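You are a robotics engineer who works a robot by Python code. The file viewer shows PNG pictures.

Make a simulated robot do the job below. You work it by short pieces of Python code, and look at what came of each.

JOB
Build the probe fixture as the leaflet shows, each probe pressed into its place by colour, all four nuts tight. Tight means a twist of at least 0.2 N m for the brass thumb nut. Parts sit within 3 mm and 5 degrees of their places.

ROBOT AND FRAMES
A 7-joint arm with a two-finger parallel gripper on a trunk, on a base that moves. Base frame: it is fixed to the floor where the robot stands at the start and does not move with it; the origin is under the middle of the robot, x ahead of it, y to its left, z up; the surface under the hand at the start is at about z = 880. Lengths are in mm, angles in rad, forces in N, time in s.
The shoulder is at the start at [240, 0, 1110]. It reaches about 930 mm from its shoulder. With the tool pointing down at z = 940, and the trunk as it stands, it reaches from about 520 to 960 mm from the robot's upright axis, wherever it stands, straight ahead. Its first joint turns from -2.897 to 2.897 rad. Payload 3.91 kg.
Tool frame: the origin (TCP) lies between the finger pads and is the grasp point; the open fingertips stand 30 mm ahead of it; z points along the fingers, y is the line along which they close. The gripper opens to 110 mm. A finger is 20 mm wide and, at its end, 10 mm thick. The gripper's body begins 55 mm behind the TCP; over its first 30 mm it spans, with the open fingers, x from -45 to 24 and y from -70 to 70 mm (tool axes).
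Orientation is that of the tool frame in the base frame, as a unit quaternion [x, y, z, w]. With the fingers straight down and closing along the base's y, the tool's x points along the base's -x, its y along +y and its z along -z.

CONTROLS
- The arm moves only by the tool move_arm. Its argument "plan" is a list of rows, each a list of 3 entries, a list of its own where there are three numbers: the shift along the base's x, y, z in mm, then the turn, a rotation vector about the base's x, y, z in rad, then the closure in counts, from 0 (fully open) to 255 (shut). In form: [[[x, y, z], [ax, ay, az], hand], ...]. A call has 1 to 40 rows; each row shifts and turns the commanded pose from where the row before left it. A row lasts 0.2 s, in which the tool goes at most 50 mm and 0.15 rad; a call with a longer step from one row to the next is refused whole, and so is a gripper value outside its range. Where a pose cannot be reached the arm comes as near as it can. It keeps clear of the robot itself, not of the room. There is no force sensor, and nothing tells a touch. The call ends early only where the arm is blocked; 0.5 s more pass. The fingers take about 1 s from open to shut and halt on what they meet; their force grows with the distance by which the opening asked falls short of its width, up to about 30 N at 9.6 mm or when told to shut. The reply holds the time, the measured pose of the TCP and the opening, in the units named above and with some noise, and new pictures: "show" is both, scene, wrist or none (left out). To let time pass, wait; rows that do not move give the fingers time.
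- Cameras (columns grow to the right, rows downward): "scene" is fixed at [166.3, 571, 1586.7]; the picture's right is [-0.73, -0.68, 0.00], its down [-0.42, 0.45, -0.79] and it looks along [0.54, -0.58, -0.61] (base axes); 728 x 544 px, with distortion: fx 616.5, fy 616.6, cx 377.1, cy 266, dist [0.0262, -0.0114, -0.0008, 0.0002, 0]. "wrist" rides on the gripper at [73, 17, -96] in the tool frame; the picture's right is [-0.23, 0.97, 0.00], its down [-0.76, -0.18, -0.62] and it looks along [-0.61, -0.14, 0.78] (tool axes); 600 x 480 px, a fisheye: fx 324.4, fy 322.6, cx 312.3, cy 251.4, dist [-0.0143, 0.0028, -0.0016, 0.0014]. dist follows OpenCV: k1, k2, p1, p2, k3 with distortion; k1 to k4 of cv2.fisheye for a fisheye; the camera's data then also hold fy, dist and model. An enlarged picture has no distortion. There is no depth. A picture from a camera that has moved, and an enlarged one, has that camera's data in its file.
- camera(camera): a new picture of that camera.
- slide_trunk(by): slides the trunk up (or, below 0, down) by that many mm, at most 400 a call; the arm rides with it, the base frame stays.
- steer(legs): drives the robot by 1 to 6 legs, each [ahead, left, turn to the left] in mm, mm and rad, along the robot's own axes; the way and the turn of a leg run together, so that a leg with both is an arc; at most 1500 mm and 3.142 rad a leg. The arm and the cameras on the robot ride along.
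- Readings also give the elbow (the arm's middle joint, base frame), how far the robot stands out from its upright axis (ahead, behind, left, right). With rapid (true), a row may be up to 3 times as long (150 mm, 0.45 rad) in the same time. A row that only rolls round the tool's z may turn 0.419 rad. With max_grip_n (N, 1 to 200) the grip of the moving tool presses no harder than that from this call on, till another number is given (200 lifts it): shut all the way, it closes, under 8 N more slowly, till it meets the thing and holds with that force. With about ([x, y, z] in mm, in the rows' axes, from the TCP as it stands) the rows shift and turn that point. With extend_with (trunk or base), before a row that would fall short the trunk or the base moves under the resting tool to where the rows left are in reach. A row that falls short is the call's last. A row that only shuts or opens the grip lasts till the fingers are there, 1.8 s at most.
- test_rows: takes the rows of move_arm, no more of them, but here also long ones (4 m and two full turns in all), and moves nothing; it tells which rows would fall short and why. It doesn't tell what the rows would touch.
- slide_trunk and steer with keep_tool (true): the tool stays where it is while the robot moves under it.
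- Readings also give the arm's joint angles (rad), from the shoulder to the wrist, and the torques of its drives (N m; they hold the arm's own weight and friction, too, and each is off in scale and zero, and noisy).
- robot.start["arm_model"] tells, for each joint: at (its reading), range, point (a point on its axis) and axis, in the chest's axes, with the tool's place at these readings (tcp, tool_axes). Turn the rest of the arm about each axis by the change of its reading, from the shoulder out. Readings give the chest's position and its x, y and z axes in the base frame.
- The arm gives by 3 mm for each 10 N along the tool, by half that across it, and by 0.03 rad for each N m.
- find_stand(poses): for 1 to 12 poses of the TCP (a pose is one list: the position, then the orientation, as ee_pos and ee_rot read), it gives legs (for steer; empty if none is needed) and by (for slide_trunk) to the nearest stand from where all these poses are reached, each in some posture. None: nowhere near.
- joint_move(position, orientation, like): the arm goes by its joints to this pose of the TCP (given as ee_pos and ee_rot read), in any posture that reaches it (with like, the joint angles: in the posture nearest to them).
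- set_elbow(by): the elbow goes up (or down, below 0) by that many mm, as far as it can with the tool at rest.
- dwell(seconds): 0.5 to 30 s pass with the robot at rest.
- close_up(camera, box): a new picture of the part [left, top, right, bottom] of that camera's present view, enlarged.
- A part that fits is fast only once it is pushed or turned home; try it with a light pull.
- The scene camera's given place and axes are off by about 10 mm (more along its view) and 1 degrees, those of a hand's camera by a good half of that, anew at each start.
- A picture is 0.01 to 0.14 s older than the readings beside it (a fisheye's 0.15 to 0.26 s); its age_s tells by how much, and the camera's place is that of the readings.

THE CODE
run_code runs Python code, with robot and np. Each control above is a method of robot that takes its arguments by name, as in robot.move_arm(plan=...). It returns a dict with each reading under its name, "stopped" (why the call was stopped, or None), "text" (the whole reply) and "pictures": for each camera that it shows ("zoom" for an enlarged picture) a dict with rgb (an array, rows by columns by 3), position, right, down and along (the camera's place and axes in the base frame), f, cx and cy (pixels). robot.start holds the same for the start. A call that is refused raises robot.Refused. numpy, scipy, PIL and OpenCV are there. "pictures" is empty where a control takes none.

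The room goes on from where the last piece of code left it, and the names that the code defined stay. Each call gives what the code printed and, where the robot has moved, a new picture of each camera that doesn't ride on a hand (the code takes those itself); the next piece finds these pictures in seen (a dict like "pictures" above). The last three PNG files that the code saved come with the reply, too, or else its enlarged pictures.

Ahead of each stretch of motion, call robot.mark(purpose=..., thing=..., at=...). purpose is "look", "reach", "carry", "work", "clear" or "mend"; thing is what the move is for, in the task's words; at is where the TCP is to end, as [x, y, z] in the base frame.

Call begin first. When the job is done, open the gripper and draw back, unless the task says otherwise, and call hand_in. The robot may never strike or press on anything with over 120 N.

Request:
begin()

```text
The code runs in /workdir/runs/start0.
clock: 0.0
ee_pos: [634.0, 204.0, 1133.2]
ee_rot: [0.0, 1.0, 0.0, 0.0]
gripper_width: 109.9
joint angles: [0.459, 1.801, -1.147, 1.813, -1.227, 1.913, -1.677]
joint torques: [-0.44, 14.96, 8.9, -2.11, -0.03, -0.03, 0.04]
elbow: [567.2, -124.6, 1204.2]
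trunk travel left (down, up): [-625.0, 57.0]
robot x, y, heading: [-0.8, -2.4, -0.001]
stands out: [679.0, 340.0, 340.0, 340.0]
chest position: [138.6, 0.7, 1109.9]
chest axes: [[1.0, 0.0, 0.0], [0.0, 1.0, 0.0], [0.0, 0.0, 1.0]]
at 0 s; pictures: scene
```

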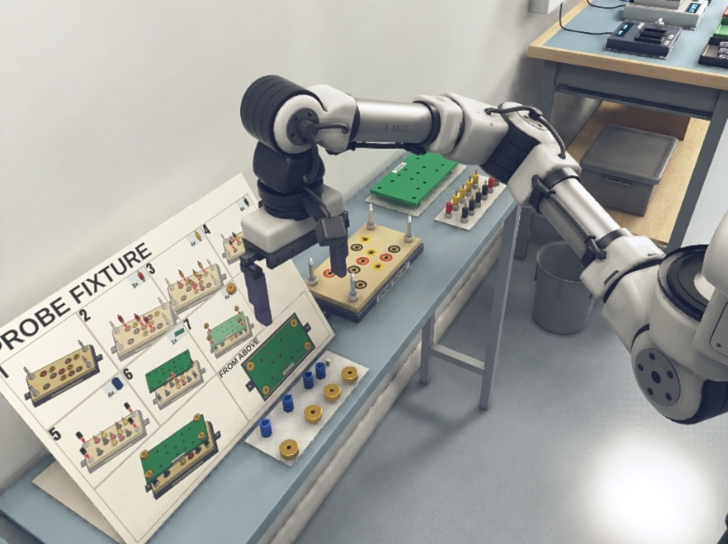

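```python
from PIL import Image
import cv2, json
print(robot.start.keys())
print(robot.start['arm_model'])
def sv(p,name):
    Image.fromarray(p['rgb']).save(name)
r=robot.close_up(camera='scene',box=[0,160,340,544]); sv(r['pictures']['zoom'],'a.png')
print({k:v for k,v in r['pictures']['zoom'].items() if k!='rgb'}, r['pictures']['zoom']['rgb'].shape)
r=robot.camera(camera='wrist'); sv(r['pictures']['wrist'],'b.png')
print({k:v for k,v in r['pictures']['wrist'].items() if k!='rgb'})
r=robot.close_up(camera='scene',box=[290,130,520,330]); sv(r['pictures']['zoom'],'c.png')
```

```text
dict_keys(['stopped', 'text', 'clock', 'ee_pos', 'ee_rot', 'gripper_width', 'joint angles', 'joint torques', 'elbow', 'trunk travel left (down, up)', 'robot x, y, heading', 'stands out', 'chest position', 'chest axes', 'pictures', 'arm_model'])
{'at': [0.45832, 1.80048, -1.14598, 1.81287, -1.22732, 1.91236, -1.67779], 'range': [[-2.86234, 2.86234], [-1.15192, 2.16421], [-2.56563, 2.56563], [0.03491, 2.56563], [-2.86234, 2.86234], [-2.00713, 2.00713], [-3.00197, 3.00197]], 'point': [[100.0, 0.0, 100.0], [100.0, 0.0, 0.0], [194.3, -46.5, 24.6], [425.6, -124.8, 96.1], [469.8, -24.4, 145.9], [494.4, 204.9, 227.9], [494.4, 204.9, 157.9]], 'axis': [[0.0, 0.0, -1.0], [-0.4425, -0.8968, 0.0], [0.8732, -0.4309, 0.2276], [-0.3684, -0.2778, 0.8872], [0.1004, 0.9368, 0.335], [-0.9943, 0.1065, 0.0], [0.0, 0.0001, -1.0]], 'slides': [False, False, False, False, False, False, False], 'tcp': [494.4, 205.0, 22.9], 'tool_axes': [[-1.0, -0.0003, 0.0], [-0.0003, 1.0, 0.0001], [0.0, 0.0001, -1.0]]}
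{'position': array([ 166.3,  571. , 1586.7]), 'right': array([-0.7305, -0.6829,  0.    ]), 'down': array([-0.416,  0.445, -0.793]), 'along': array([ 0.5416, -0.5793, -0.6092]), 'f': 874.3, 'cx': 532.6, 'cy': 150.0, 'age_s': 0.125} (543, 728, 3)
{'position': array([ 563.2,  222.7, 1227.8]), 'right': array([ 0.2258,  0.9742, -0.0011]), 'down': array([ 0.7621, -0.1759,  0.6232]), 'along': array([ 0.6069, -0.1414, -0.7821]), 'f': 324.4, 'cx': 312.3, 'cy': 251.4, 'fy': 322.6, 'dist': array([-0.0143,  0.0028, -0.0016,  0.0014]), 'model': 'fisheye', 'age_s': 0.242}
at 0 s; pictures: a.png, b.png, c.png
```

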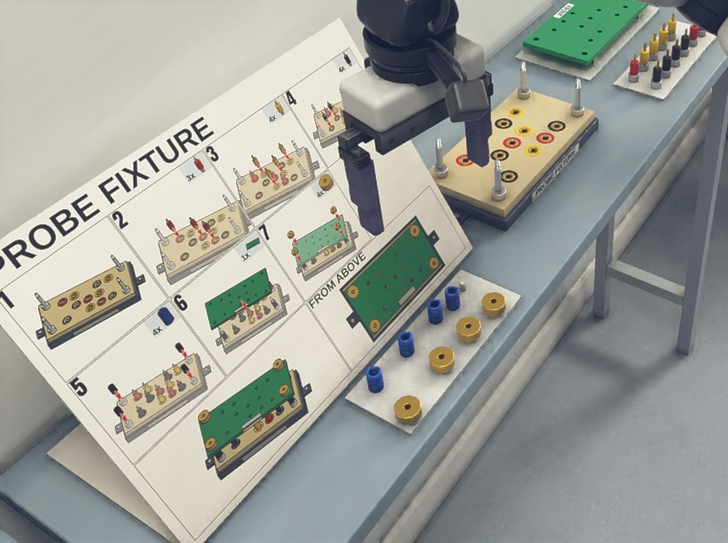

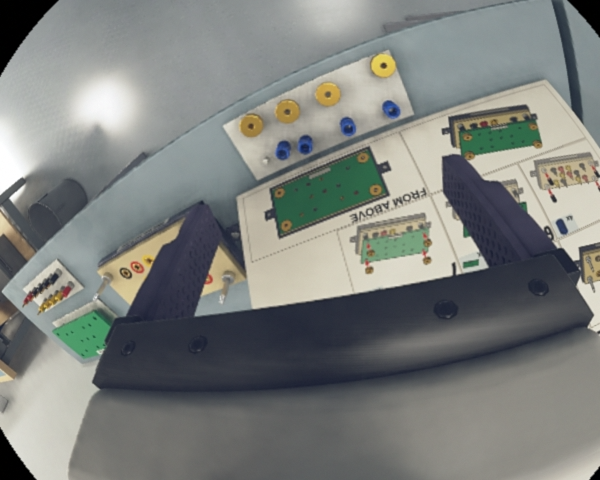

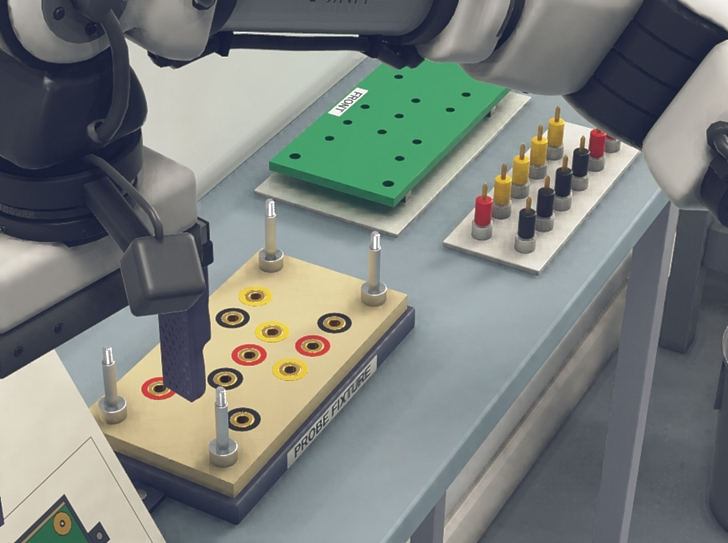

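```python
def zoom(cam,box,name):
    r=robot.close_up(camera=cam,box=box); p=r['pictures']['zoom']; sv(p,name); return p
zoom('scene',[0,290,180,425],'a.png')
zoom('scene',[100,220,260,340],'b.png')
zoom('scene',[40,350,230,500],'c.png')
```

```text
at 0 s; pictures: a.png, b.png, c.png
```

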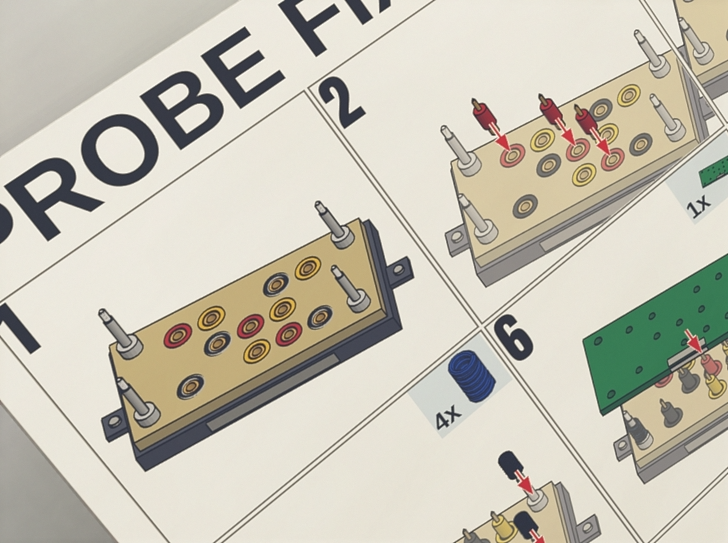

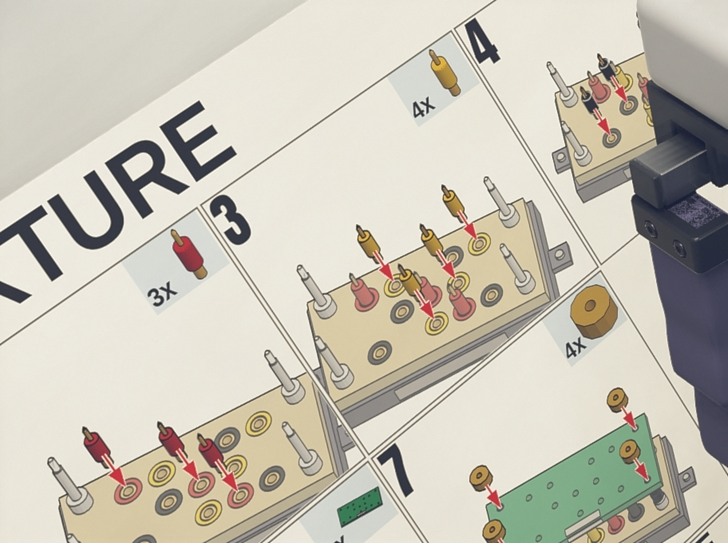

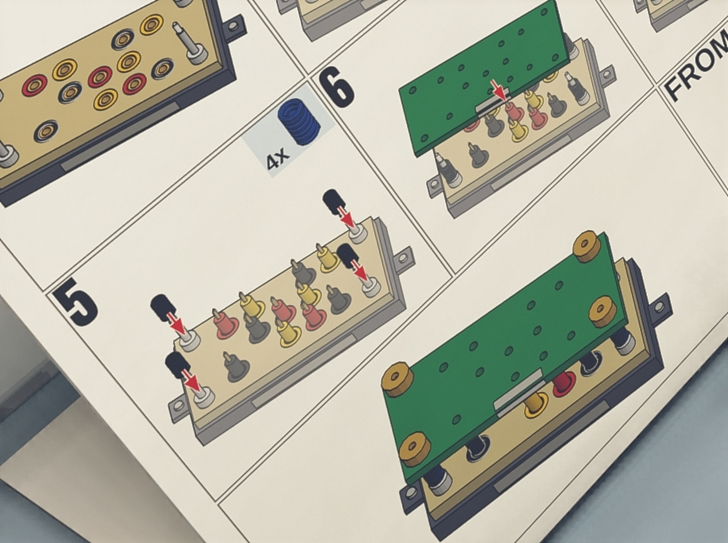

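```python
zoom('scene',[190,280,350,400],'a.png')
zoom('scene',[230,345,390,470],'b.png')
zoom('wrist',[240,100,440,280],'c.png')
```

```text
at 0 s; pictures: a.png, b.png, c.png
```

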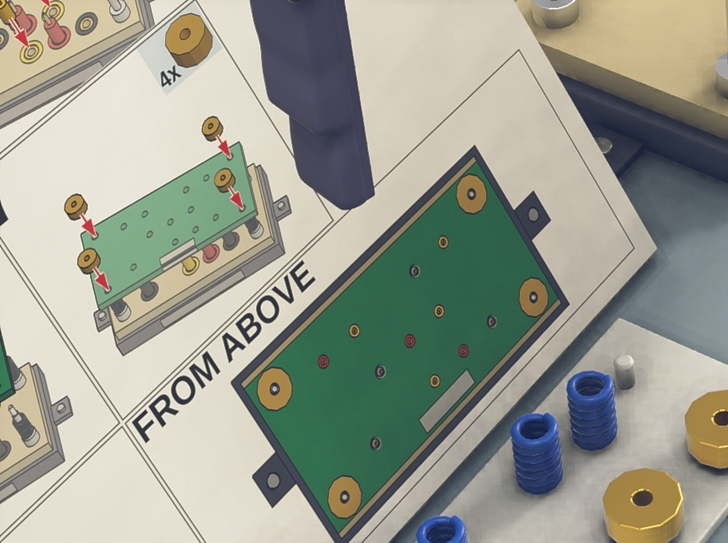

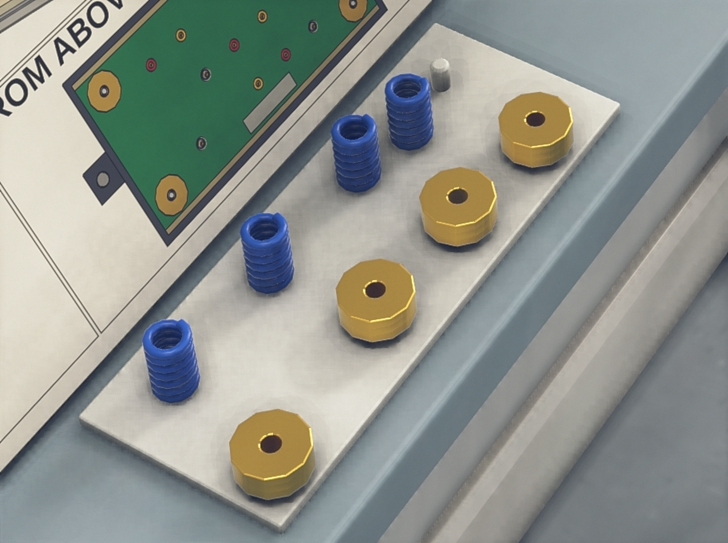

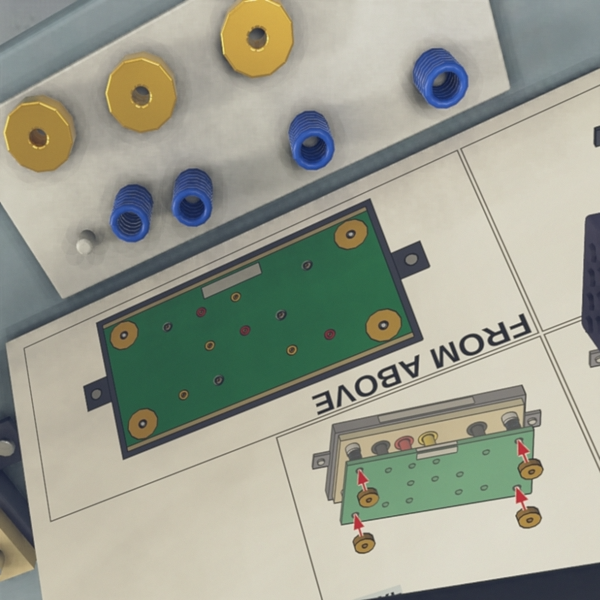

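```python
zoom('scene',[425,160,515,235],'a.png')
zoom('scene',[300,195,430,325],'b.png')
zoom('scene',[355,135,475,225],'c.png')
```

```text
at 0 s; pictures: a.png, b.png, c.png
```

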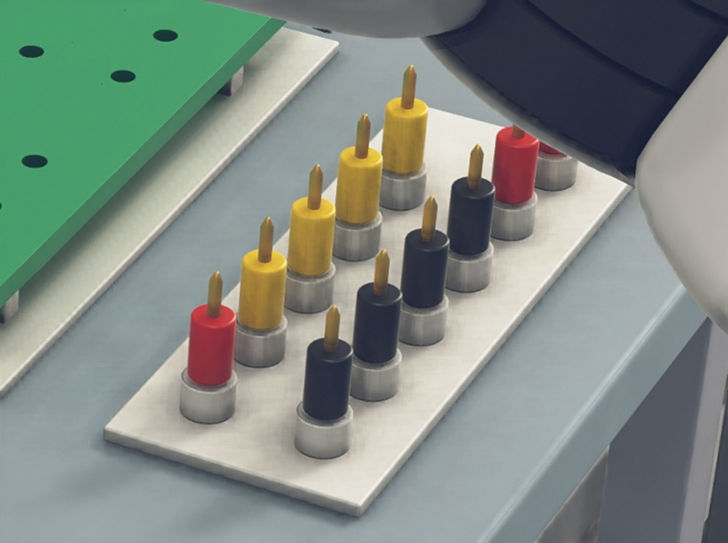

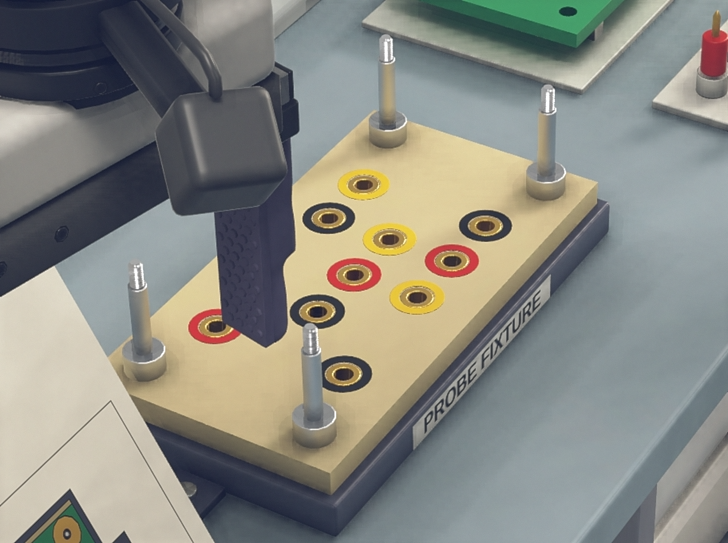

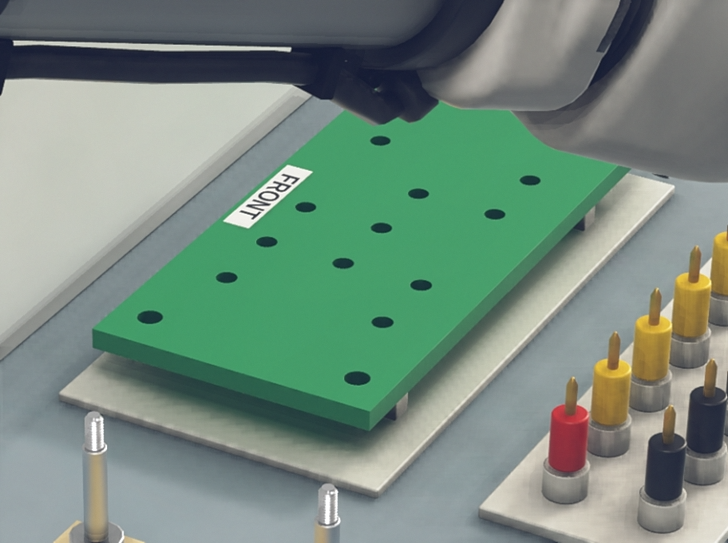

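```python
from scipy.spatial.transform import Rotation as Rot
from scipy.optimize import least_squares
np.set_printoptions(precision=2,suppress=True,linewidth=160)
def camR(p):
    M=np.array([p['right'],p['down'],p['along']],float).T
    U,_,Vt=np.linalg.svd(M); return U@Vt
def ray_c(p,uv):
    uv=np.array(uv,float).reshape(-1,1,2)
    K=np.array([[p['f'],0,p['cx']],[0,p.get('fy',p['f']),p['cy']],[0,0,1]])
    if p.get('model')=='fisheye':
        n=cv2.fisheye.undistortPoints(uv,K,np.array(p['dist'],float))
    elif 'dist' in p:
        n=cv2.undistortPoints(uv,K,np.array(p['dist'],float))
    else:
        n=cv2.undistortPoints(uv,K,np.zeros(5))
    n=n.reshape(-1,2); d=np.c_[n,np.ones(len(n))]
    return d/np.linalg.norm(d,axis=1)[:,None]
def onz(p,uv,z):
    d=ray_c(p,uv)@camR(p).T; o=np.array(p['position'],float)
    return o+d*((z-o[2])/d[:,2])[:,None]
S0=robot.start['pictures']['scene']
print({k:v for k,v in S0.items() if k!='rgb'})
zf=zoom('scene',[300,195,430,325],'b.png')
print({k:v for k,v in zf.items() if k!='rgb'})
print('fixture corners',onz(zf,[[332,475],[597,183],[390,108]],910))
print('holes',onz(zf,[[363,184],[328,218],[389,239],[485,225],[353,274],[451,260],[416,297],[316,311],[343,373],[215,326]],910))
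print('post tops',onz(zf,[[386,37],[547,88],[136,264],[311,327]],960))
zp=zoom('scene',[425,160,515,235],'a.png')
print('rack',onz(zp,[[105,432],[360,505],[430,108]],884))
print('probes',onz(zp,[[207,405],[259,350],[308,295],[355,243],[402,193],[323,441],[373,384],[421,327],[466,275],[511,222],[553,173]],884))
zg=zoom('scene',[355,135,475,225],'c.png')
print('plate',onz(zg,[[93,330],[370,413],[150,317],[357,378]],905))
print('table edge',onz(S0,[[232,543],[420,322],[520,190]],880))
print('nuts',onz(S0,[[289,447],[312,411],[332,391],[349,373]],895))
print('springs',onz(S0,[[265,424],[287,398],[307,376],[320,366]],910))
W0=robot.camera(camera='wrist')
print('wrist nuts', onz(W0['pictures']['wrist'],[[383,65],[328,93],[287,110],[251,124]],895))
print(W0['text'])
for i in range(6):
    r=robot.camera(camera='wrist'); p=r['pictures']['wrist']; print(r.get('ee_pos'),r.get('ee_rot'),p['position'],p['along'].tolist())
```

```text
{'position': array([ 166.3,  571. , 1586.7]), 'right': array([-0.73, -0.68,  0.  ]), 'down': array([-0.42,  0.45, -0.79]), 'along': array([ 0.54, -0.58, -0.61]), 'f': 616.5, 'cx': 377.1, 'cy': 266.0, 'fy': 616.6, 'dist': array([ 0.03, -0.01, -0.  ,  0.  ,  0.  ]), 'model': 'radial', 'age_s': 0.125}
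{'position': array([ 166.3,  571. , 1586.7]), 'right': array([-0.73, -0.68,  0.  ]), 'down': array([-0.42,  0.45, -0.79]), 'along': array([ 0.54, -0.58, -0.61]), 'f': 2576.4, 'cx': 414.5, 'cy': 296.3, 'age_s': 0.125}
fixture corners [[ 712.51   34.52  910.  ]
 [ 765.01 -191.63  910.  ]
 [ 877.01 -172.12  910.  ]]
holes [[ 842.64 -117.98  910.  ]
 [ 835.67  -88.13  910.  ]
 [ 804.69  -95.28  910.  ]
 [ 780.61 -132.28  910.  ]
 [ 798.39  -65.85  910.  ]
 [ 774.06 -102.57  910.  ]
 [ 767.09  -72.58  910.  ]
 [ 791.64  -36.17  910.  ]
 [ 753.89  -14.06  910.  ]
 [ 815.66    0.5   910.  ]]
post tops [[ 866.58 -158.89  960.  ]
 [ 784.46 -176.8   960.  ]
 [ 820.73   36.53  960.  ]
 [ 739.64   17.31  960.  ]]
rack [[ 811.94 -292.77  884.  ]
 [ 736.47 -312.48  884.  ]
 [ 854.6  -510.81  884.  ]]
probes [[ 799.34 -323.95  884.  ]
 [ 806.46 -357.93  884.  ]
 [ 814.49 -392.55  884.  ]
 [ 822.21 -426.63  884.  ]
 [ 829.5  -460.95  884.  ]
 [ 763.54 -331.61  884.  ]
 [ 770.99 -365.8   884.  ]
 [ 779.15 -400.89  884.  ]
 [ 786.6  -434.33  884.  ]
 [ 794.67 -469.48  884.  ]
 [ 802.31 -503.22  884.  ]]
plate [[ 968.05 -264.42  905.  ]
 [ 859.27 -289.19  905.  ]
 [ 959.37 -285.06  905.  ]
 [ 877.62 -303.83  905.  ]]
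table edge [[ 552.47  409.42  880.  ]
 [ 636.23  -37.35  880.  ]
 [ 751.56 -522.82  880.  ]]
nuts [[596.88 282.08 895.  ]
 [619.24 220.81 895.  ]
 [625.16 176.36 895.  ]
 [631.94 134.73 895.  ]]
springs [[639.4  286.41 910.  ]
 [652.24 236.94 910.  ]
 [662.53 190.21 910.  ]
 [663.23 163.79 910.  ]]
wrist nuts [[605.94 284.32 895.  ]
 [625.59 224.08 895.  ]
 [634.   179.3  895.  ]
 [639.06 138.56 895.  ]]
taken
None None [ 563.2  222.7 1227.8] [0.6069, -0.1414, -0.7821]
None None [ 563.2  222.7 1227.8] [0.6069, -0.1414, -0.7821]
None None [ 563.2  222.7 1227.8] [0.6069, -0.1414, -0.7821]
None None [ 563.2  222.7 1227.8] [0.6069, -0.1414, -0.7821]
None None [ 563.2  222.7 1227.8] [0.6069, -0.1414, -0.7821]
None None [ 563.2  222.7 1227.8] [0.6069, -0.1414, -0.7821]
at 0 s; pictures: b.png, a.png, c.png
```

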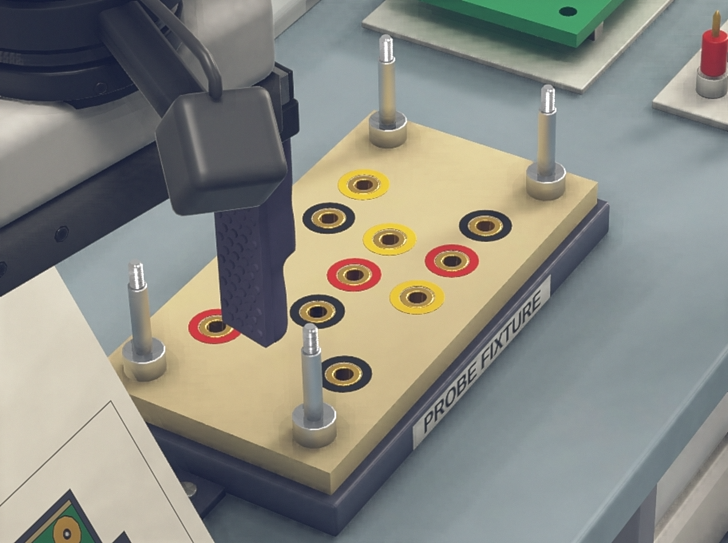

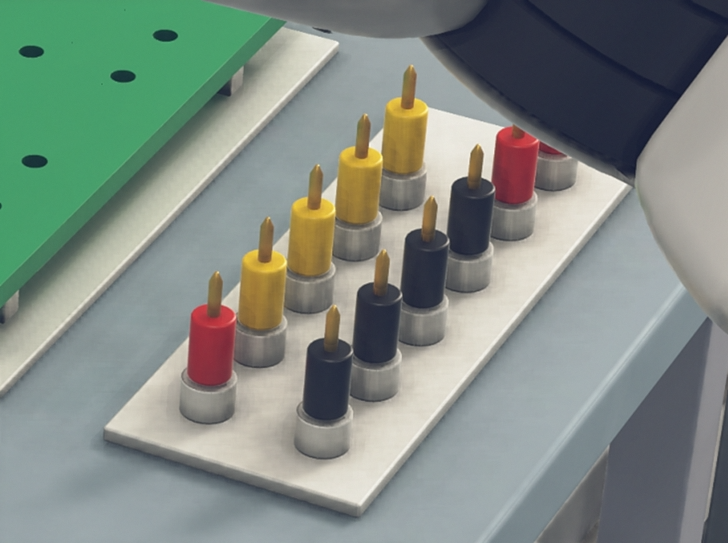

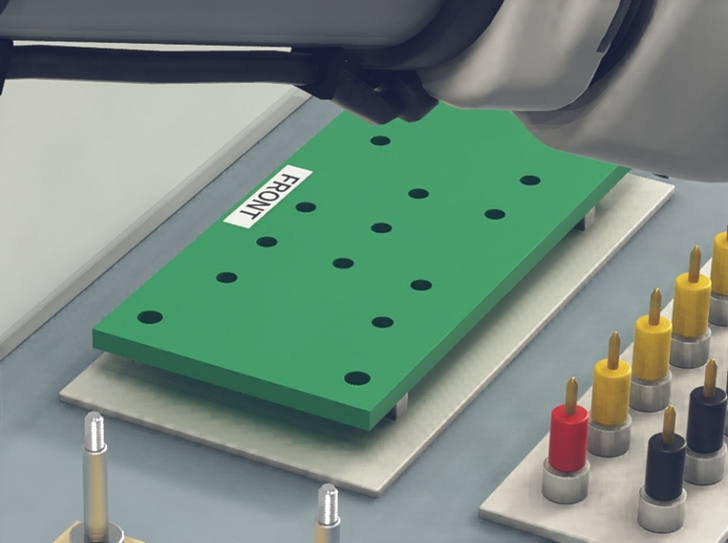

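```python
AM=robot.start['arm_model']
def fk(q):
    R=np.eye(3); t=np.zeros(3); pts=[]; axs=[]
    for i in range(7):
        a=np.array(AM['axis'][i],float); a/=np.linalg.norm(a); p=np.array(AM['point'][i],float)
        pts.append(R@p+t); axs.append(R@a)
        Ri=Rot.from_rotvec(a*(q[i]-AM['at'][i])).as_matrix()
        t=R@(p-Ri@p)+t; R=R@Ri
    return R@np.array(AM['tcp'])+t, R@np.array(AM['tool_axes']).T, np.array(pts), np.array(axs)
lo=np.array(AM['range'])[:,0]; hi=np.array(AM['range'])[:,1]
def Rz(a): return Rot.from_rotvec([0,0,a]).as_matrix()
R0=Rot.from_quat([0,1,0,0]).as_matrix()
def ik(P,R,chest,head,q0):
    Pc=Rz(-head)@(np.array(P)-chest); Rc=Rz(-head)@R
    def f(q):
        p,r,_,_=fk(q); return np.r_[p-Pc,300*Rot.from_matrix(r@Rc.T).as_rotvec(),0.3*(q-q0)[:6]]
    s=least_squares(f,np.clip(q0,lo+1e-3,hi-1e-3),bounds=(lo,hi)); return s.x,np.linalg.norm(s.fun[:6])
PSI=0.218
print('bin',onz(S0,[[562,325]],0),'legs',onz(S0,[[485,408],[425,383]],0))
q0=np.array(AM['at'])
T={'fixL':([745,15,985],0),'fixR':([868,-158,985],0),'fixC':([800,-70,950],0),'rack1':([800,-324,935],0),'rack2':([802,-503,935],0),'plate+':([940,-385,930],1.57),'plate-':([940,-385,930],-1.57),'fix+':([803,-70,980],1.57),'fix-':([803,-70,980],-1.57),'nut':([606,284,915],0),'nut4':([639,138,915],0)}
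for (u,v) in [(40,-260),(80,-260),(60,-200)]:
    b=Rz(PSI)@np.array([u,v,0]); chest=b+Rz(PSI)@np.array([139,0,1110]); print('stand',u,v,b)
    for k,(P,y) in T.items():
        q,e=ik(P,Rz(PSI+y)@R0,chest,PSI,q0); print('  ',k,q,round(e,1),'elbow',chest+Rz(PSI)@fk(q)[2][3])
print(robot.find_stand(poses=[list(map(float,P))+Rot.from_matrix(Rz(PSI+y)@R0).as_quat().tolist() for P,y in T.values()])['text'])
```

```text
bin [[  822.55 -1145.76     0.  ]] legs [[ 804.37 -624.26   -0.  ]
 [1014.37 -573.58    0.  ]]
stand 40 -260 [  95.29 -245.2     0.  ]
   fixL [ 0.71  1.59 -1.38  1.91 -1.48  1.74 -1.92] 0.0 elbow [ 662.73 -331.25 1125.18]
   fixR [ 0.96  1.6  -1.39  1.62 -1.53  1.75 -2.47] 0.0 elbow [ 617.35 -410.79 1125.9 ]
   fixC [ 0.88  1.55 -1.44  1.85 -1.55  1.7  -2.17] 0.0 elbow [ 633.72 -387.78 1107.93]
   rack1 [ 1.41  1.52 -1.45  1.85 -1.59  1.7  -2.7 ] 0.0 elbow [ 495.61 -513.98 1094.45]
   rack2 [ 1.58  1.61 -1.54  1.64 -1.57  1.6  -3.  ] 35.3 elbow [ 436.81 -538.24 1126.7 ]
   plate+ [ 1.1   2.16 -2.57  1.55 -2.86 -0.51 -2.6 ] 194.9 elbow [ 544.63 -423.55 1286.76]
   plate- [ 1.1   1.56 -1.48  1.16 -1.62  1.65 -1.51] 0.0 elbow [ 584.86 -448.79 1109.09]
   fix+ [ 0.82  2.16 -1.85  2.24 -1.62  1.03 -3.  ] 157.4 elbow [ 598.43 -337.53 1303.11]
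   fix- [ 0.87  1.58 -1.39  1.83 -1.51  1.74 -0.61] 0.0 elbow [ 635.73 -384.27 1121.  ]
   nut [-0.03  1.54 -1.52  1.6  -1.6   1.63 -1.52] 0.0 elbow [ 669.09  -71.71 1101.18]
   nut4 [ 0.39  1.53 -1.52  1.98 -1.59  1.64 -1.55] 0.0 elbow [ 689.12 -219.45 1095.91]
stand 80 -260 [ 134.34 -236.54    0.  ]
   fixL [ 0.75  1.58 -1.36  2.05 -1.46  1.75 -1.83] 0.0 elbow [ 695.7  -336.81 1121.72]
   fixR [ 1.05  1.58 -1.37  1.78 -1.52  1.76 -2.4 ] 0.0 elbow [ 636.31 -426.84 1120.12]
   fixC [ 0.95  1.54 -1.43  2.   -1.54  1.71 -2.09] 0.0 elbow [ 658.95 -399.23 1104.33]
   rack1 [ 1.51  1.5  -1.45  1.98 -1.58  1.71 -2.68] 0.0 elbow [ 500.6  -520.64 1089.85]
   rack2 [ 1.68  1.61 -1.53  1.74 -1.57  1.61 -3.  ] 34.5 elbow [ 440.23 -538.9  1124.71]
   plate+ [ 1.15  2.16 -2.57  1.61 -2.86 -0.48 -2.65] 192.4 elbow [ 571.68 -425.61 1286.76]
   plate- [ 1.22  1.55 -1.47  1.35 -1.62  1.66 -1.45] 0.0 elbow [ 589.75 -470.31 1104.87]
   fix+ [ 0.78  1.43 -1.25  2.2  -1.55  2.01 -3.  ] 141.1 elbow [ 688.33 -347.36 1070.  ]
   fix- [ 0.94  1.57 -1.37  1.97 -1.49  1.76 -0.53] 0.0 elbow [ 661.51 -395.7  1116.15]
   nut [-0.03  1.54 -1.52  1.71 -1.6   1.63 -1.4 ] 0.0 elbow [ 707.93  -62.53 1100.28]
   nut4 [ 0.39  1.52 -1.52  2.09 -1.58  1.64 -1.44] 0.0 elbow [ 728.07 -211.73 1095.13]
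stand 60 -200 [ 101.84 -182.29    0.  ]
   fixL [ 0.88  1.57 -1.36  2.02 -1.47  1.76 -1.99] 0.0 elbow [ 640.75 -323.93 1118.5 ]
   fixR [ 1.09  1.59 -1.38  1.65 -1.54  1.76 -2.57] 0.0 elbow [ 593.37 -383.58 1122.76]
   fixC [ 1.04  1.54 -1.43  1.92 -1.55  1.71 -2.26] 0.0 elbow [ 605.58 -370.75 1104.03]
   rack1 [ 1.5   1.51 -1.45  1.79 -1.6   1.7  -2.86] 0.0 elbow [ 470.41 -465.69 1094.06]
   rack2 [ 1.63  1.67 -1.6   1.61 -1.57  1.52 -3.  ] 69.7 elbow [ 425.4  -479.11 1145.02]
   plate+ [ 1.18  2.16 -2.57  1.52 -2.86 -0.52 -2.69] 196.8 elbow [ 530.36 -378.55 1286.76]
   plate- [ 1.15  1.56 -1.48  1.06 -1.62  1.64 -1.66] 0.0 elbow [ 579.29 -397.5  1110.61]
   fix+ [ 0.87  1.45 -1.26  2.2  -1.56  2.01 -3.  ] 178.9 elbow [ 641.2  -320.66 1077.51]
   fix- [ 1.03  1.57 -1.37  1.89 -1.51  1.76 -0.7 ] 0.0 elbow [ 608.73 -367.16 1115.71]
   nut [ 0.14  1.53 -1.52  1.83 -1.59  1.63 -1.45] 0.0 elbow [ 691.05  -66.96 1098.52]
   nut4 [ 0.57  1.52 -1.51  2.15 -1.58  1.65 -1.56] 0.0 elbow [ 685.32 -219.8  1093.52]
legs: [[225.0, -75.0, 0.0]]
by: 0.0
at 0 s; pictures: scene
```

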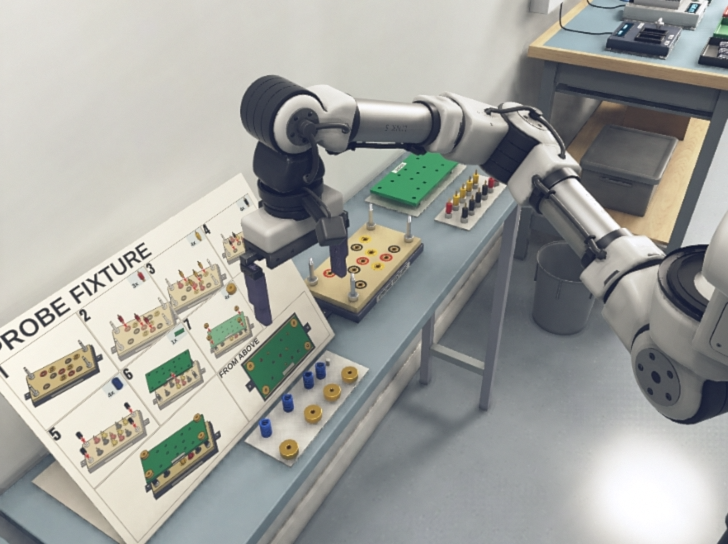

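```python
zs=zoom('scene',[225,190,385,335],'a.png')
zl=zoom('wrist',[120,180,270,330],'b.png')
zr=zoom('wrist',[420,135,570,285],'c.png')
def tri(obs):
    A=np.zeros((3,3)); b=np.zeros(3); L=[]
    for p,uv in obs:
        d=camR(p)@ray_c(p,uv)[0]; o=np.array(p['position'],float); M=np.eye(3)-np.outer(d,d); A+=M; b+=M@o; L.append((M,o))
    X=np.linalg.solve(A,b); return X,[round(float(np.linalg.norm(M@(X-o))),2) for M,o in L]
Wp=W0['pictures']['wrist']
def uvz(P): return Rz(-PSI)@np.array(P)
for n,a,b in [('corner',(335,335),(237,198)),('nutTR',(293.6,322.8),(290,228)),('nutTL',(250.2,365.5),(375,189)),('nutBL',(265.6,389.2),(364,157)),('nutBR',(307.3,345.5),(280,193)),('realnut1',(289.5,446),(383,65)),('realnut4',(349.5,372),(251,125))]:
    X,e=tri([(S0,a),(Wp,b)]); print(n,X,uvz(X),e)
```

```text
corner [727.86  81.2  873.14] [728.19 -78.14 873.14] [5.89, 5.89]
nutTR [738.45 153.94 946.8 ] [754.27  -9.41 946.8 ] [6.36, 6.36]
nutTL [719.11 248.9  939.13] [755.93  87.48 939.13] [3.32, 3.32]
nutBL [697.08 245.13 902.75] [733.6   88.56 902.75] [4.23, 4.23]
nutBR [720.95 144.43 900.87] [735.12 -14.91 900.87] [4.73, 4.73]
realnut1 [602.87 281.91 892.7 ] [649.57 144.85 892.7 ] [4.3, 4.3]
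realnut4 [638.2  133.82 891.11] [652.04  -7.38 891.11] [4.44, 4.44]
at 0 s; pictures: a.png, b.png, c.png
```

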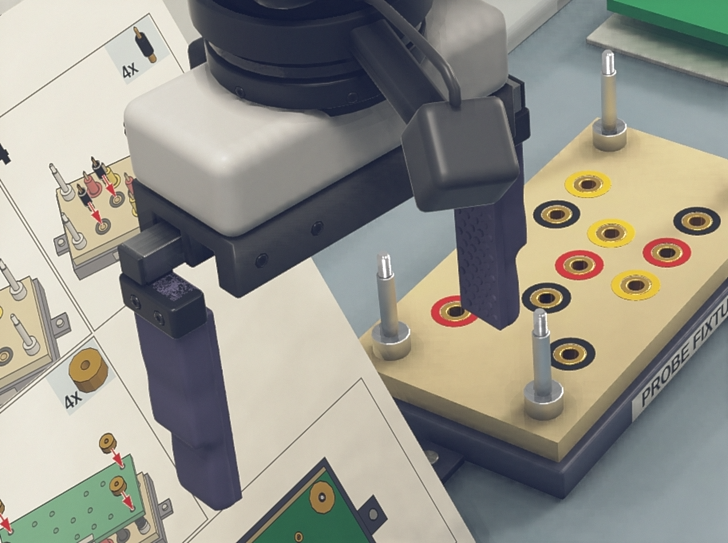

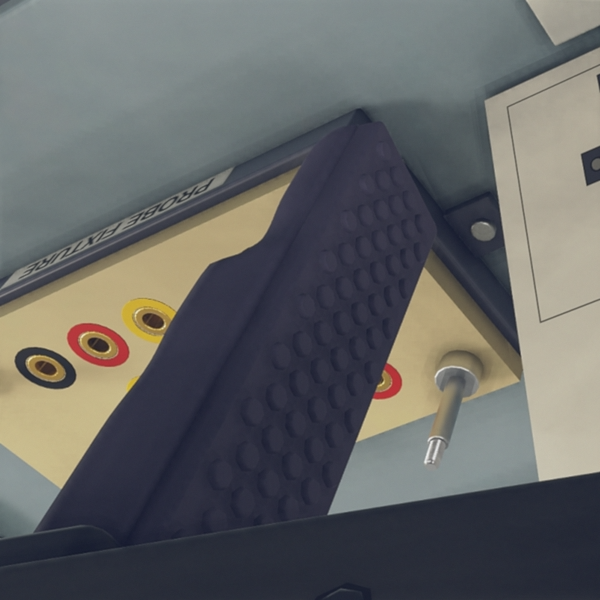

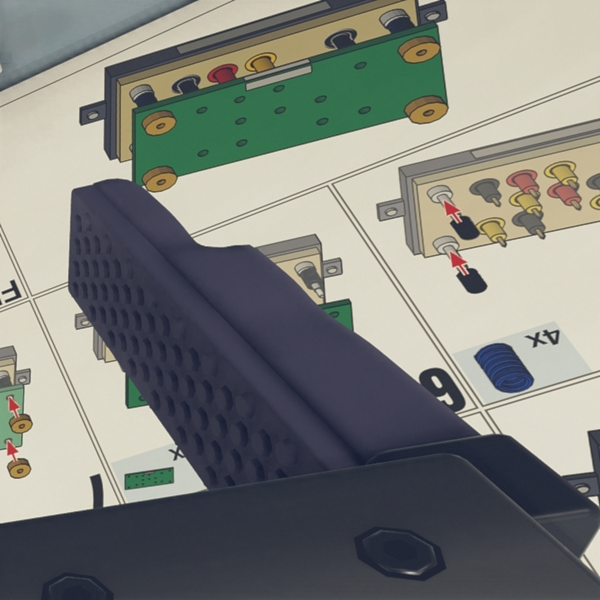

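```python
def onplane(p,uv,P0,n):
    d=ray_c(p,uv)@camR(p).T; o=np.array(p['position'],float)
    return o+d*(((np.array(P0)-o)@n)/(d@n))[:,None]
eu=Rz(PSI)[:,0]; ev=Rz(PSI)[:,1]
def W(u,v,z): return Rz(PSI)@np.array([u,v,z],float)
print('leaflet corner',uvz(onz(S0,[[335,335]],880)[0]))
c=onz(S0,[[335,335]],880)[0]
print('leaflet top', uvz(onplane(S0,[[245,173]],c,ev)[0]))
print('back edge',[uvz(x) for x in onz(zg,[[0,358],[305,97]],880)], [uvz(x) for x in onz(S0,[[5,492],[48,455]],880)])
for (u,v) in [(100,-320),(120,-300),(140,-300)]:
    b=Rz(PSI)@np.array([u,v,0]); chest=b+Rz(PSI)@np.array([139,0,1110]); print('stand',u,v,b)
    for k,(P,y) in T.items():
        if y>1: y-=2*np.pi
        qq=q0.copy(); qq[6]=-2.3-y*0.9
        q,e=ik(P,Rz(PSI+y)@R0,chest,PSI,qq); print('  ',k,q,round(e,1),'elbow',uvz(chest+Rz(PSI)@fk(q)[2][3]))
zoom('scene',[330,100,560,270],'a.png')
zoom('wrist',[0,220,160,380],'b.png')
```

```text
leaflet corner [718.81 -75.2  880.  ]
leaflet top [ 865.59  -75.2  1138.96]
back edge [array([ 929.03, -469.23,  880.  ]), array([ 931.77, -708.58,  880.  ])] [array([920.3 , 373.67, 880.  ]), array([921.63, 311.01, 880.  ])]
stand 100 -320 [ 166.84 -290.8     0.  ]
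   fixL [ 0.6   1.6  -1.37  2.04 -1.46  1.74 -1.68] 0.0 elbow [ 655.44 -494.47 1125.87]
   fixR [ 0.98  1.58 -1.37  1.88 -1.5   1.76 -2.23] 0.0 elbow [ 568.88 -599.1  1119.22]
   fixC [ 0.83  1.55 -1.43  2.04 -1.53  1.7  -1.93] 0.0 elbow [ 607.18 -562.67 1105.78]
   rack1 [ 1.48  1.49 -1.44  2.13 -1.57  1.72 -2.5 ] 0.0 elbow [ 405.04 -674.88 1087.03]
   rack2 [ 1.73  1.5  -1.44  1.88 -1.6   1.72 -3.  ] 0.0 elbow [ 316.71 -680.32 1087.71]
   plate+ [ 1.26  1.53 -1.47  1.57 -1.61  1.67  1.87] 0.0 elbow [ 482.03 -652.07 1100.3 ]
   plate- [ 1.26  1.53 -1.47  1.57 -1.61  1.67 -1.27] 0.0 elbow [ 481.87 -652.14 1100.28]
   fix+ [ 0.82  1.57 -1.37  2.02 -1.48  1.75  2.78] 0.0 elbow [ 609.67 -559.79 1118.26]
   fix- [ 0.82  1.57 -1.37  2.02 -1.48  1.75 -0.37] 0.0 elbow [ 609.62 -559.84 1118.24]
   nut [-0.2   1.54 -1.52  1.56 -1.6   1.62 -1.39] 0.0 elbow [ 684.64 -213.72 1102.2 ]
   nut4 [ 0.21  1.53 -1.52  2.01 -1.59  1.64 -1.35] 0.0 elbow [ 698.04 -361.74 1096.81]
stand 120 -300 [ 182.04 -266.95    0.  ]
   fixL [ 0.67  1.59 -1.35  2.13 -1.44  1.75 -1.66] 0.0 elbow [ 663.08 -495.44 1122.72]
   fixR [ 1.05  1.56 -1.36  1.95 -1.5   1.77 -2.24] 0.0 elbow [ 566.82 -595.99 1115.27]
   fixC [ 0.91  1.54 -1.43  2.12 -1.52  1.71 -1.93] 0.0 elbow [ 607.73 -562.51 1103.03]
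   rack1 [ 1.56  1.49 -1.44  2.16 -1.57  1.73 -2.55] 0.0 elbow [ 396.31 -658.87 1084.59]
   rack2 [ 1.79  1.55 -1.48  1.9  -1.57  1.66 -3.  ] 12.3 elbow [ 315.4  -659.05 1107.44]
   plate+ [ 1.33  1.53 -1.47  1.6  -1.61  1.67  1.84] 0.0 elbow [ 480.   -640.68 1098.95]
   plate- [ 1.33  1.53 -1.47  1.6  -1.61  1.67 -1.3 ] 0.0 elbow [ 479.84 -640.74 1098.93]
   fix+ [ 0.9   1.56 -1.36  2.1  -1.47  1.76  2.78] 0.0 elbow [ 610.87 -559.55 1114.4 ]
   fix- [ 0.9   1.56 -1.36  2.1  -1.47  1.76 -0.36] 0.0 elbow [ 610.82 -559.61 1114.38]
   nut [-0.15  1.54 -1.52  1.67 -1.6   1.63 -1.32] 0.0 elbow [ 709.37 -210.63 1101.07]
   nut4 [ 0.26  1.53 -1.52  2.1  -1.58  1.64 -1.3 ] 0.0 elbow [ 715.56 -359.08 1095.91]
stand 140 -300 [ 201.57 -262.62    0.  ]
   fixL [ 0.68  1.58 -1.34  2.19 -1.43  1.75 -1.61] 0.0 elbow [ 681.31 -498.25 1121.52]
   fixR [ 1.09  1.55 -1.35  2.02 -1.49  1.78 -2.21] 0.0 elbow [ 575.8  -603.46 1112.03]
   fixC [ 0.93  1.53 -1.42  2.19 -1.52  1.71 -1.89] 0.0 elbow [ 621.17 -568.52 1101.4 ]
   rack1 [ 1.62  1.48 -1.44  2.22 -1.56  1.73 -2.54] 0.0 elbow [ 397.46 -660.14 1082.06]
   rack2 [ 1.84  1.55 -1.48  1.95 -1.57  1.67 -3.  ] 14.1 elbow [ 316.37 -656.21 1106.05]
   plate+ [ 1.38  1.52 -1.47  1.67 -1.61  1.68  1.86] 0.0 elbow [ 481.31 -646.68 1096.87]
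   plate- [ 1.38  1.52 -1.47  1.67 -1.61  1.68 -1.28] 0.0 elbow [ 481.15 -646.72 1096.86]
   fix+ [ 0.92  1.55 -1.35  2.16 -1.46  1.76  2.82] 0.0 elbow [ 624.61 -565.51 1112.06]
   fix- [ 0.92  1.55 -1.35  2.16 -1.46  1.76 -0.32] 0.0 elbow [ 624.56 -565.56 1112.04]
   nut [-0.16  1.54 -1.52  1.72 -1.59  1.63 -1.26] 0.0 elbow [ 728.44 -207.08 1100.78]
   nut4 [ 0.25  1.53 -1.52  2.15 -1.58  1.64 -1.24] 0.0 elbow [ 736.23 -354.85 1095.74]
at 0 s; pictures: a.png, b.png
```

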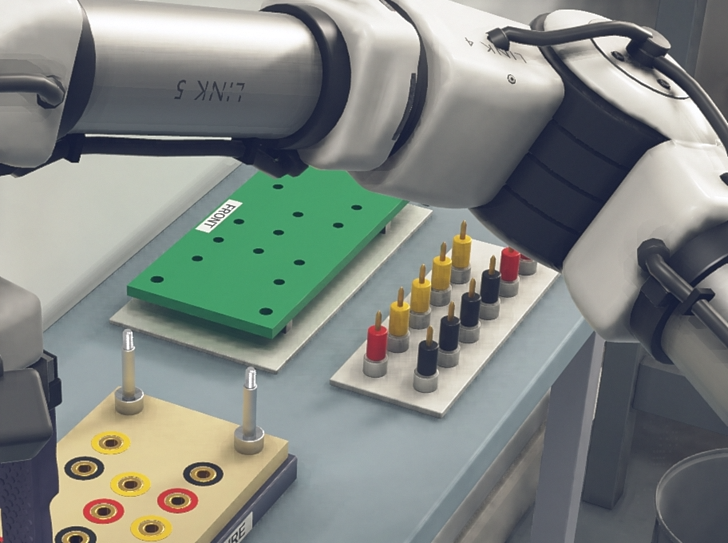

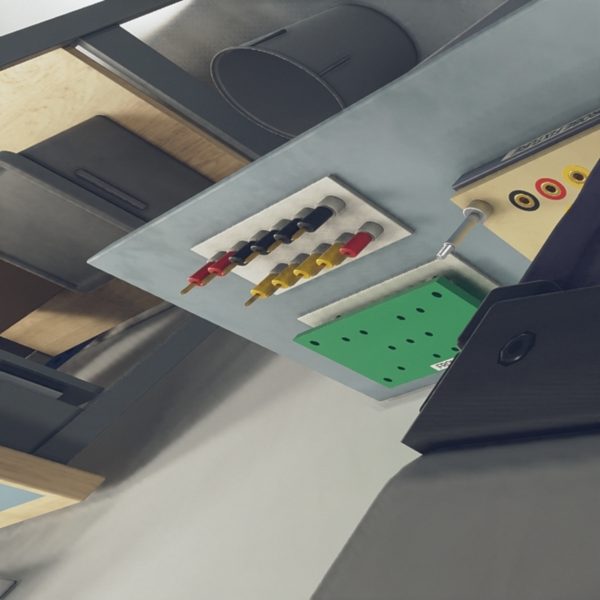

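```python
zl0,zr0=zl,zr
LOG=[]
b=W(110,-370,0); d=Rz(-PSI/2)@(b-np.array([-0.8,-2.4,0]))/0.998
tcp=b+Rz(PSI)@np.array([634,205,1133])
robot.mark(purpose='reach',thing='red probe (stand at the bench)',at=tcp.tolist())
r=robot.steer(legs=[[float(d[0]),float(d[1]),PSI]]); print(r['text']); last=r
p=robot.camera(camera='wrist')['pictures']['wrist']; sv(p,'a.png'); print({k:v for k,v in p.items() if k!='rgb'})
```

```text
clock: 3.4
ee_pos: [763.4, 0.5, 1131.9]
ee_rot: [-0.107, 0.994, 0.0, -0.001]
gripper_width: 109.9
joint angles: [0.459, 1.801, -1.147, 1.813, -1.227, 1.913, -1.677]
joint torques: [-0.35, 15.16, 8.77, -2.3, -0.06, -0.02, 0.11]
elbow: [768.3, -336.4, 1204.4]
trunk travel left (down, up): [-625.0, 57.0]
robot x, y, heading: [189.1, -334.0, 0.218]
stands out: [679.0, 340.0, 340.0, 340.0]
chest position: [324.8, -305.3, 1109.4]
chest axes: [[0.9771, 0.2129, -0.0001], [-0.2129, 0.9771, -0.0003], [0.0, 0.0003, 1.0]]
{'position': array([ 689. ,    2.2, 1228.5]), 'right': array([ 0.01,  1.  , -0.  ]), 'down': array([ 0.78, -0.01,  0.62]), 'along': array([ 0.62, -0.01, -0.78]), 'f': 324.4, 'cx': 312.3, 'cy': 251.4, 'fy': 322.6, 'dist': array([-0.01,  0.  , -0.  ,  0.  ]), 'model': 'fisheye', 'age_s': 0.242}
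at 3 s; pictures: scene, a.png
```

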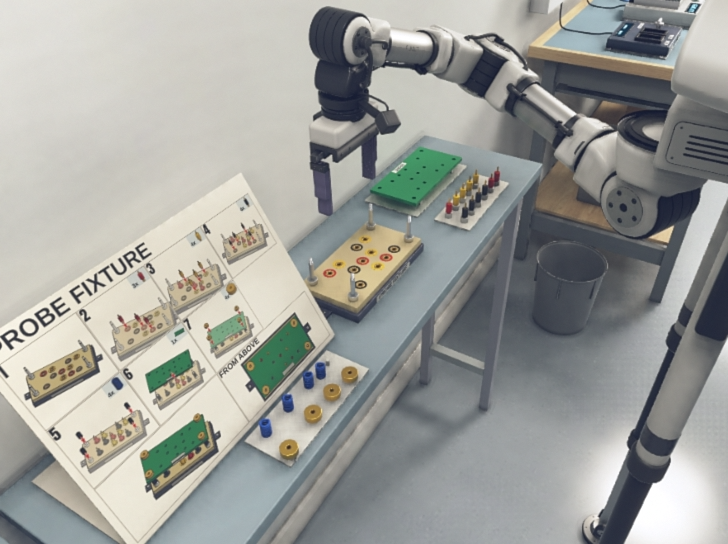

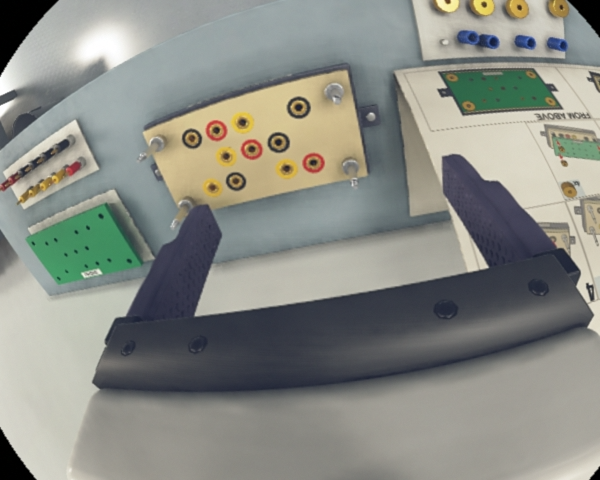

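```python
def Z(cam,box):
    return robot.close_up(camera=cam,box=[int(round(x)) for x in box])['pictures']['zoom']
V1=dict(read=last,full=p)
V1['fix']=Z('wrist',[135,20,385,270]); sv(V1['fix'],'a.png')
SF=Z('scene',[295,195,435,325]); sv(SF,'b.png')
SR=Z('scene',[420,155,530,235]); sv(SR,'c.png')
SP=Z('scene',[350,135,475,225])
V1['plate']=Z('wrist',[10,170,170,330]); V1['rack']=Z('wrist',[0,110,110,220]); V1['tray']=Z('wrist',[410,0,590,120])
print(last['ee_pos'],last['ee_rot'],last['joint angles'])
for k in ['fix','plate']: print({a:b for a,b in V1[k].items() if a!='rgb'})
```

```text
[763.4, 0.5, 1131.9] [-0.107, 0.994, 0.0, -0.001] [0.459, 1.801, -1.147, 1.813, -1.227, 1.913, -1.677]
{'position': array([ 689. ,    2.2, 1228.5]), 'right': array([ 0.01,  1.  , -0.  ]), 'down': array([ 0.78, -0.01,  0.62]), 'along': array([ 0.62, -0.01, -0.78]), 'f': 550.4, 'cx': 437.2, 'cy': 564.2, 'age_s': 0.242}
{'position': array([ 689. ,    2.2, 1228.5]), 'right': array([ 0.01,  1.  , -0.  ]), 'down': array([ 0.78, -0.01,  0.62]), 'along': array([ 0.62, -0.01, -0.78]), 'f': 626.7, 'cx': 894.6, 'cy': 304.3, 'age_s': 0.242}
at 3 s; pictures: a.png, b.png, c.png
```

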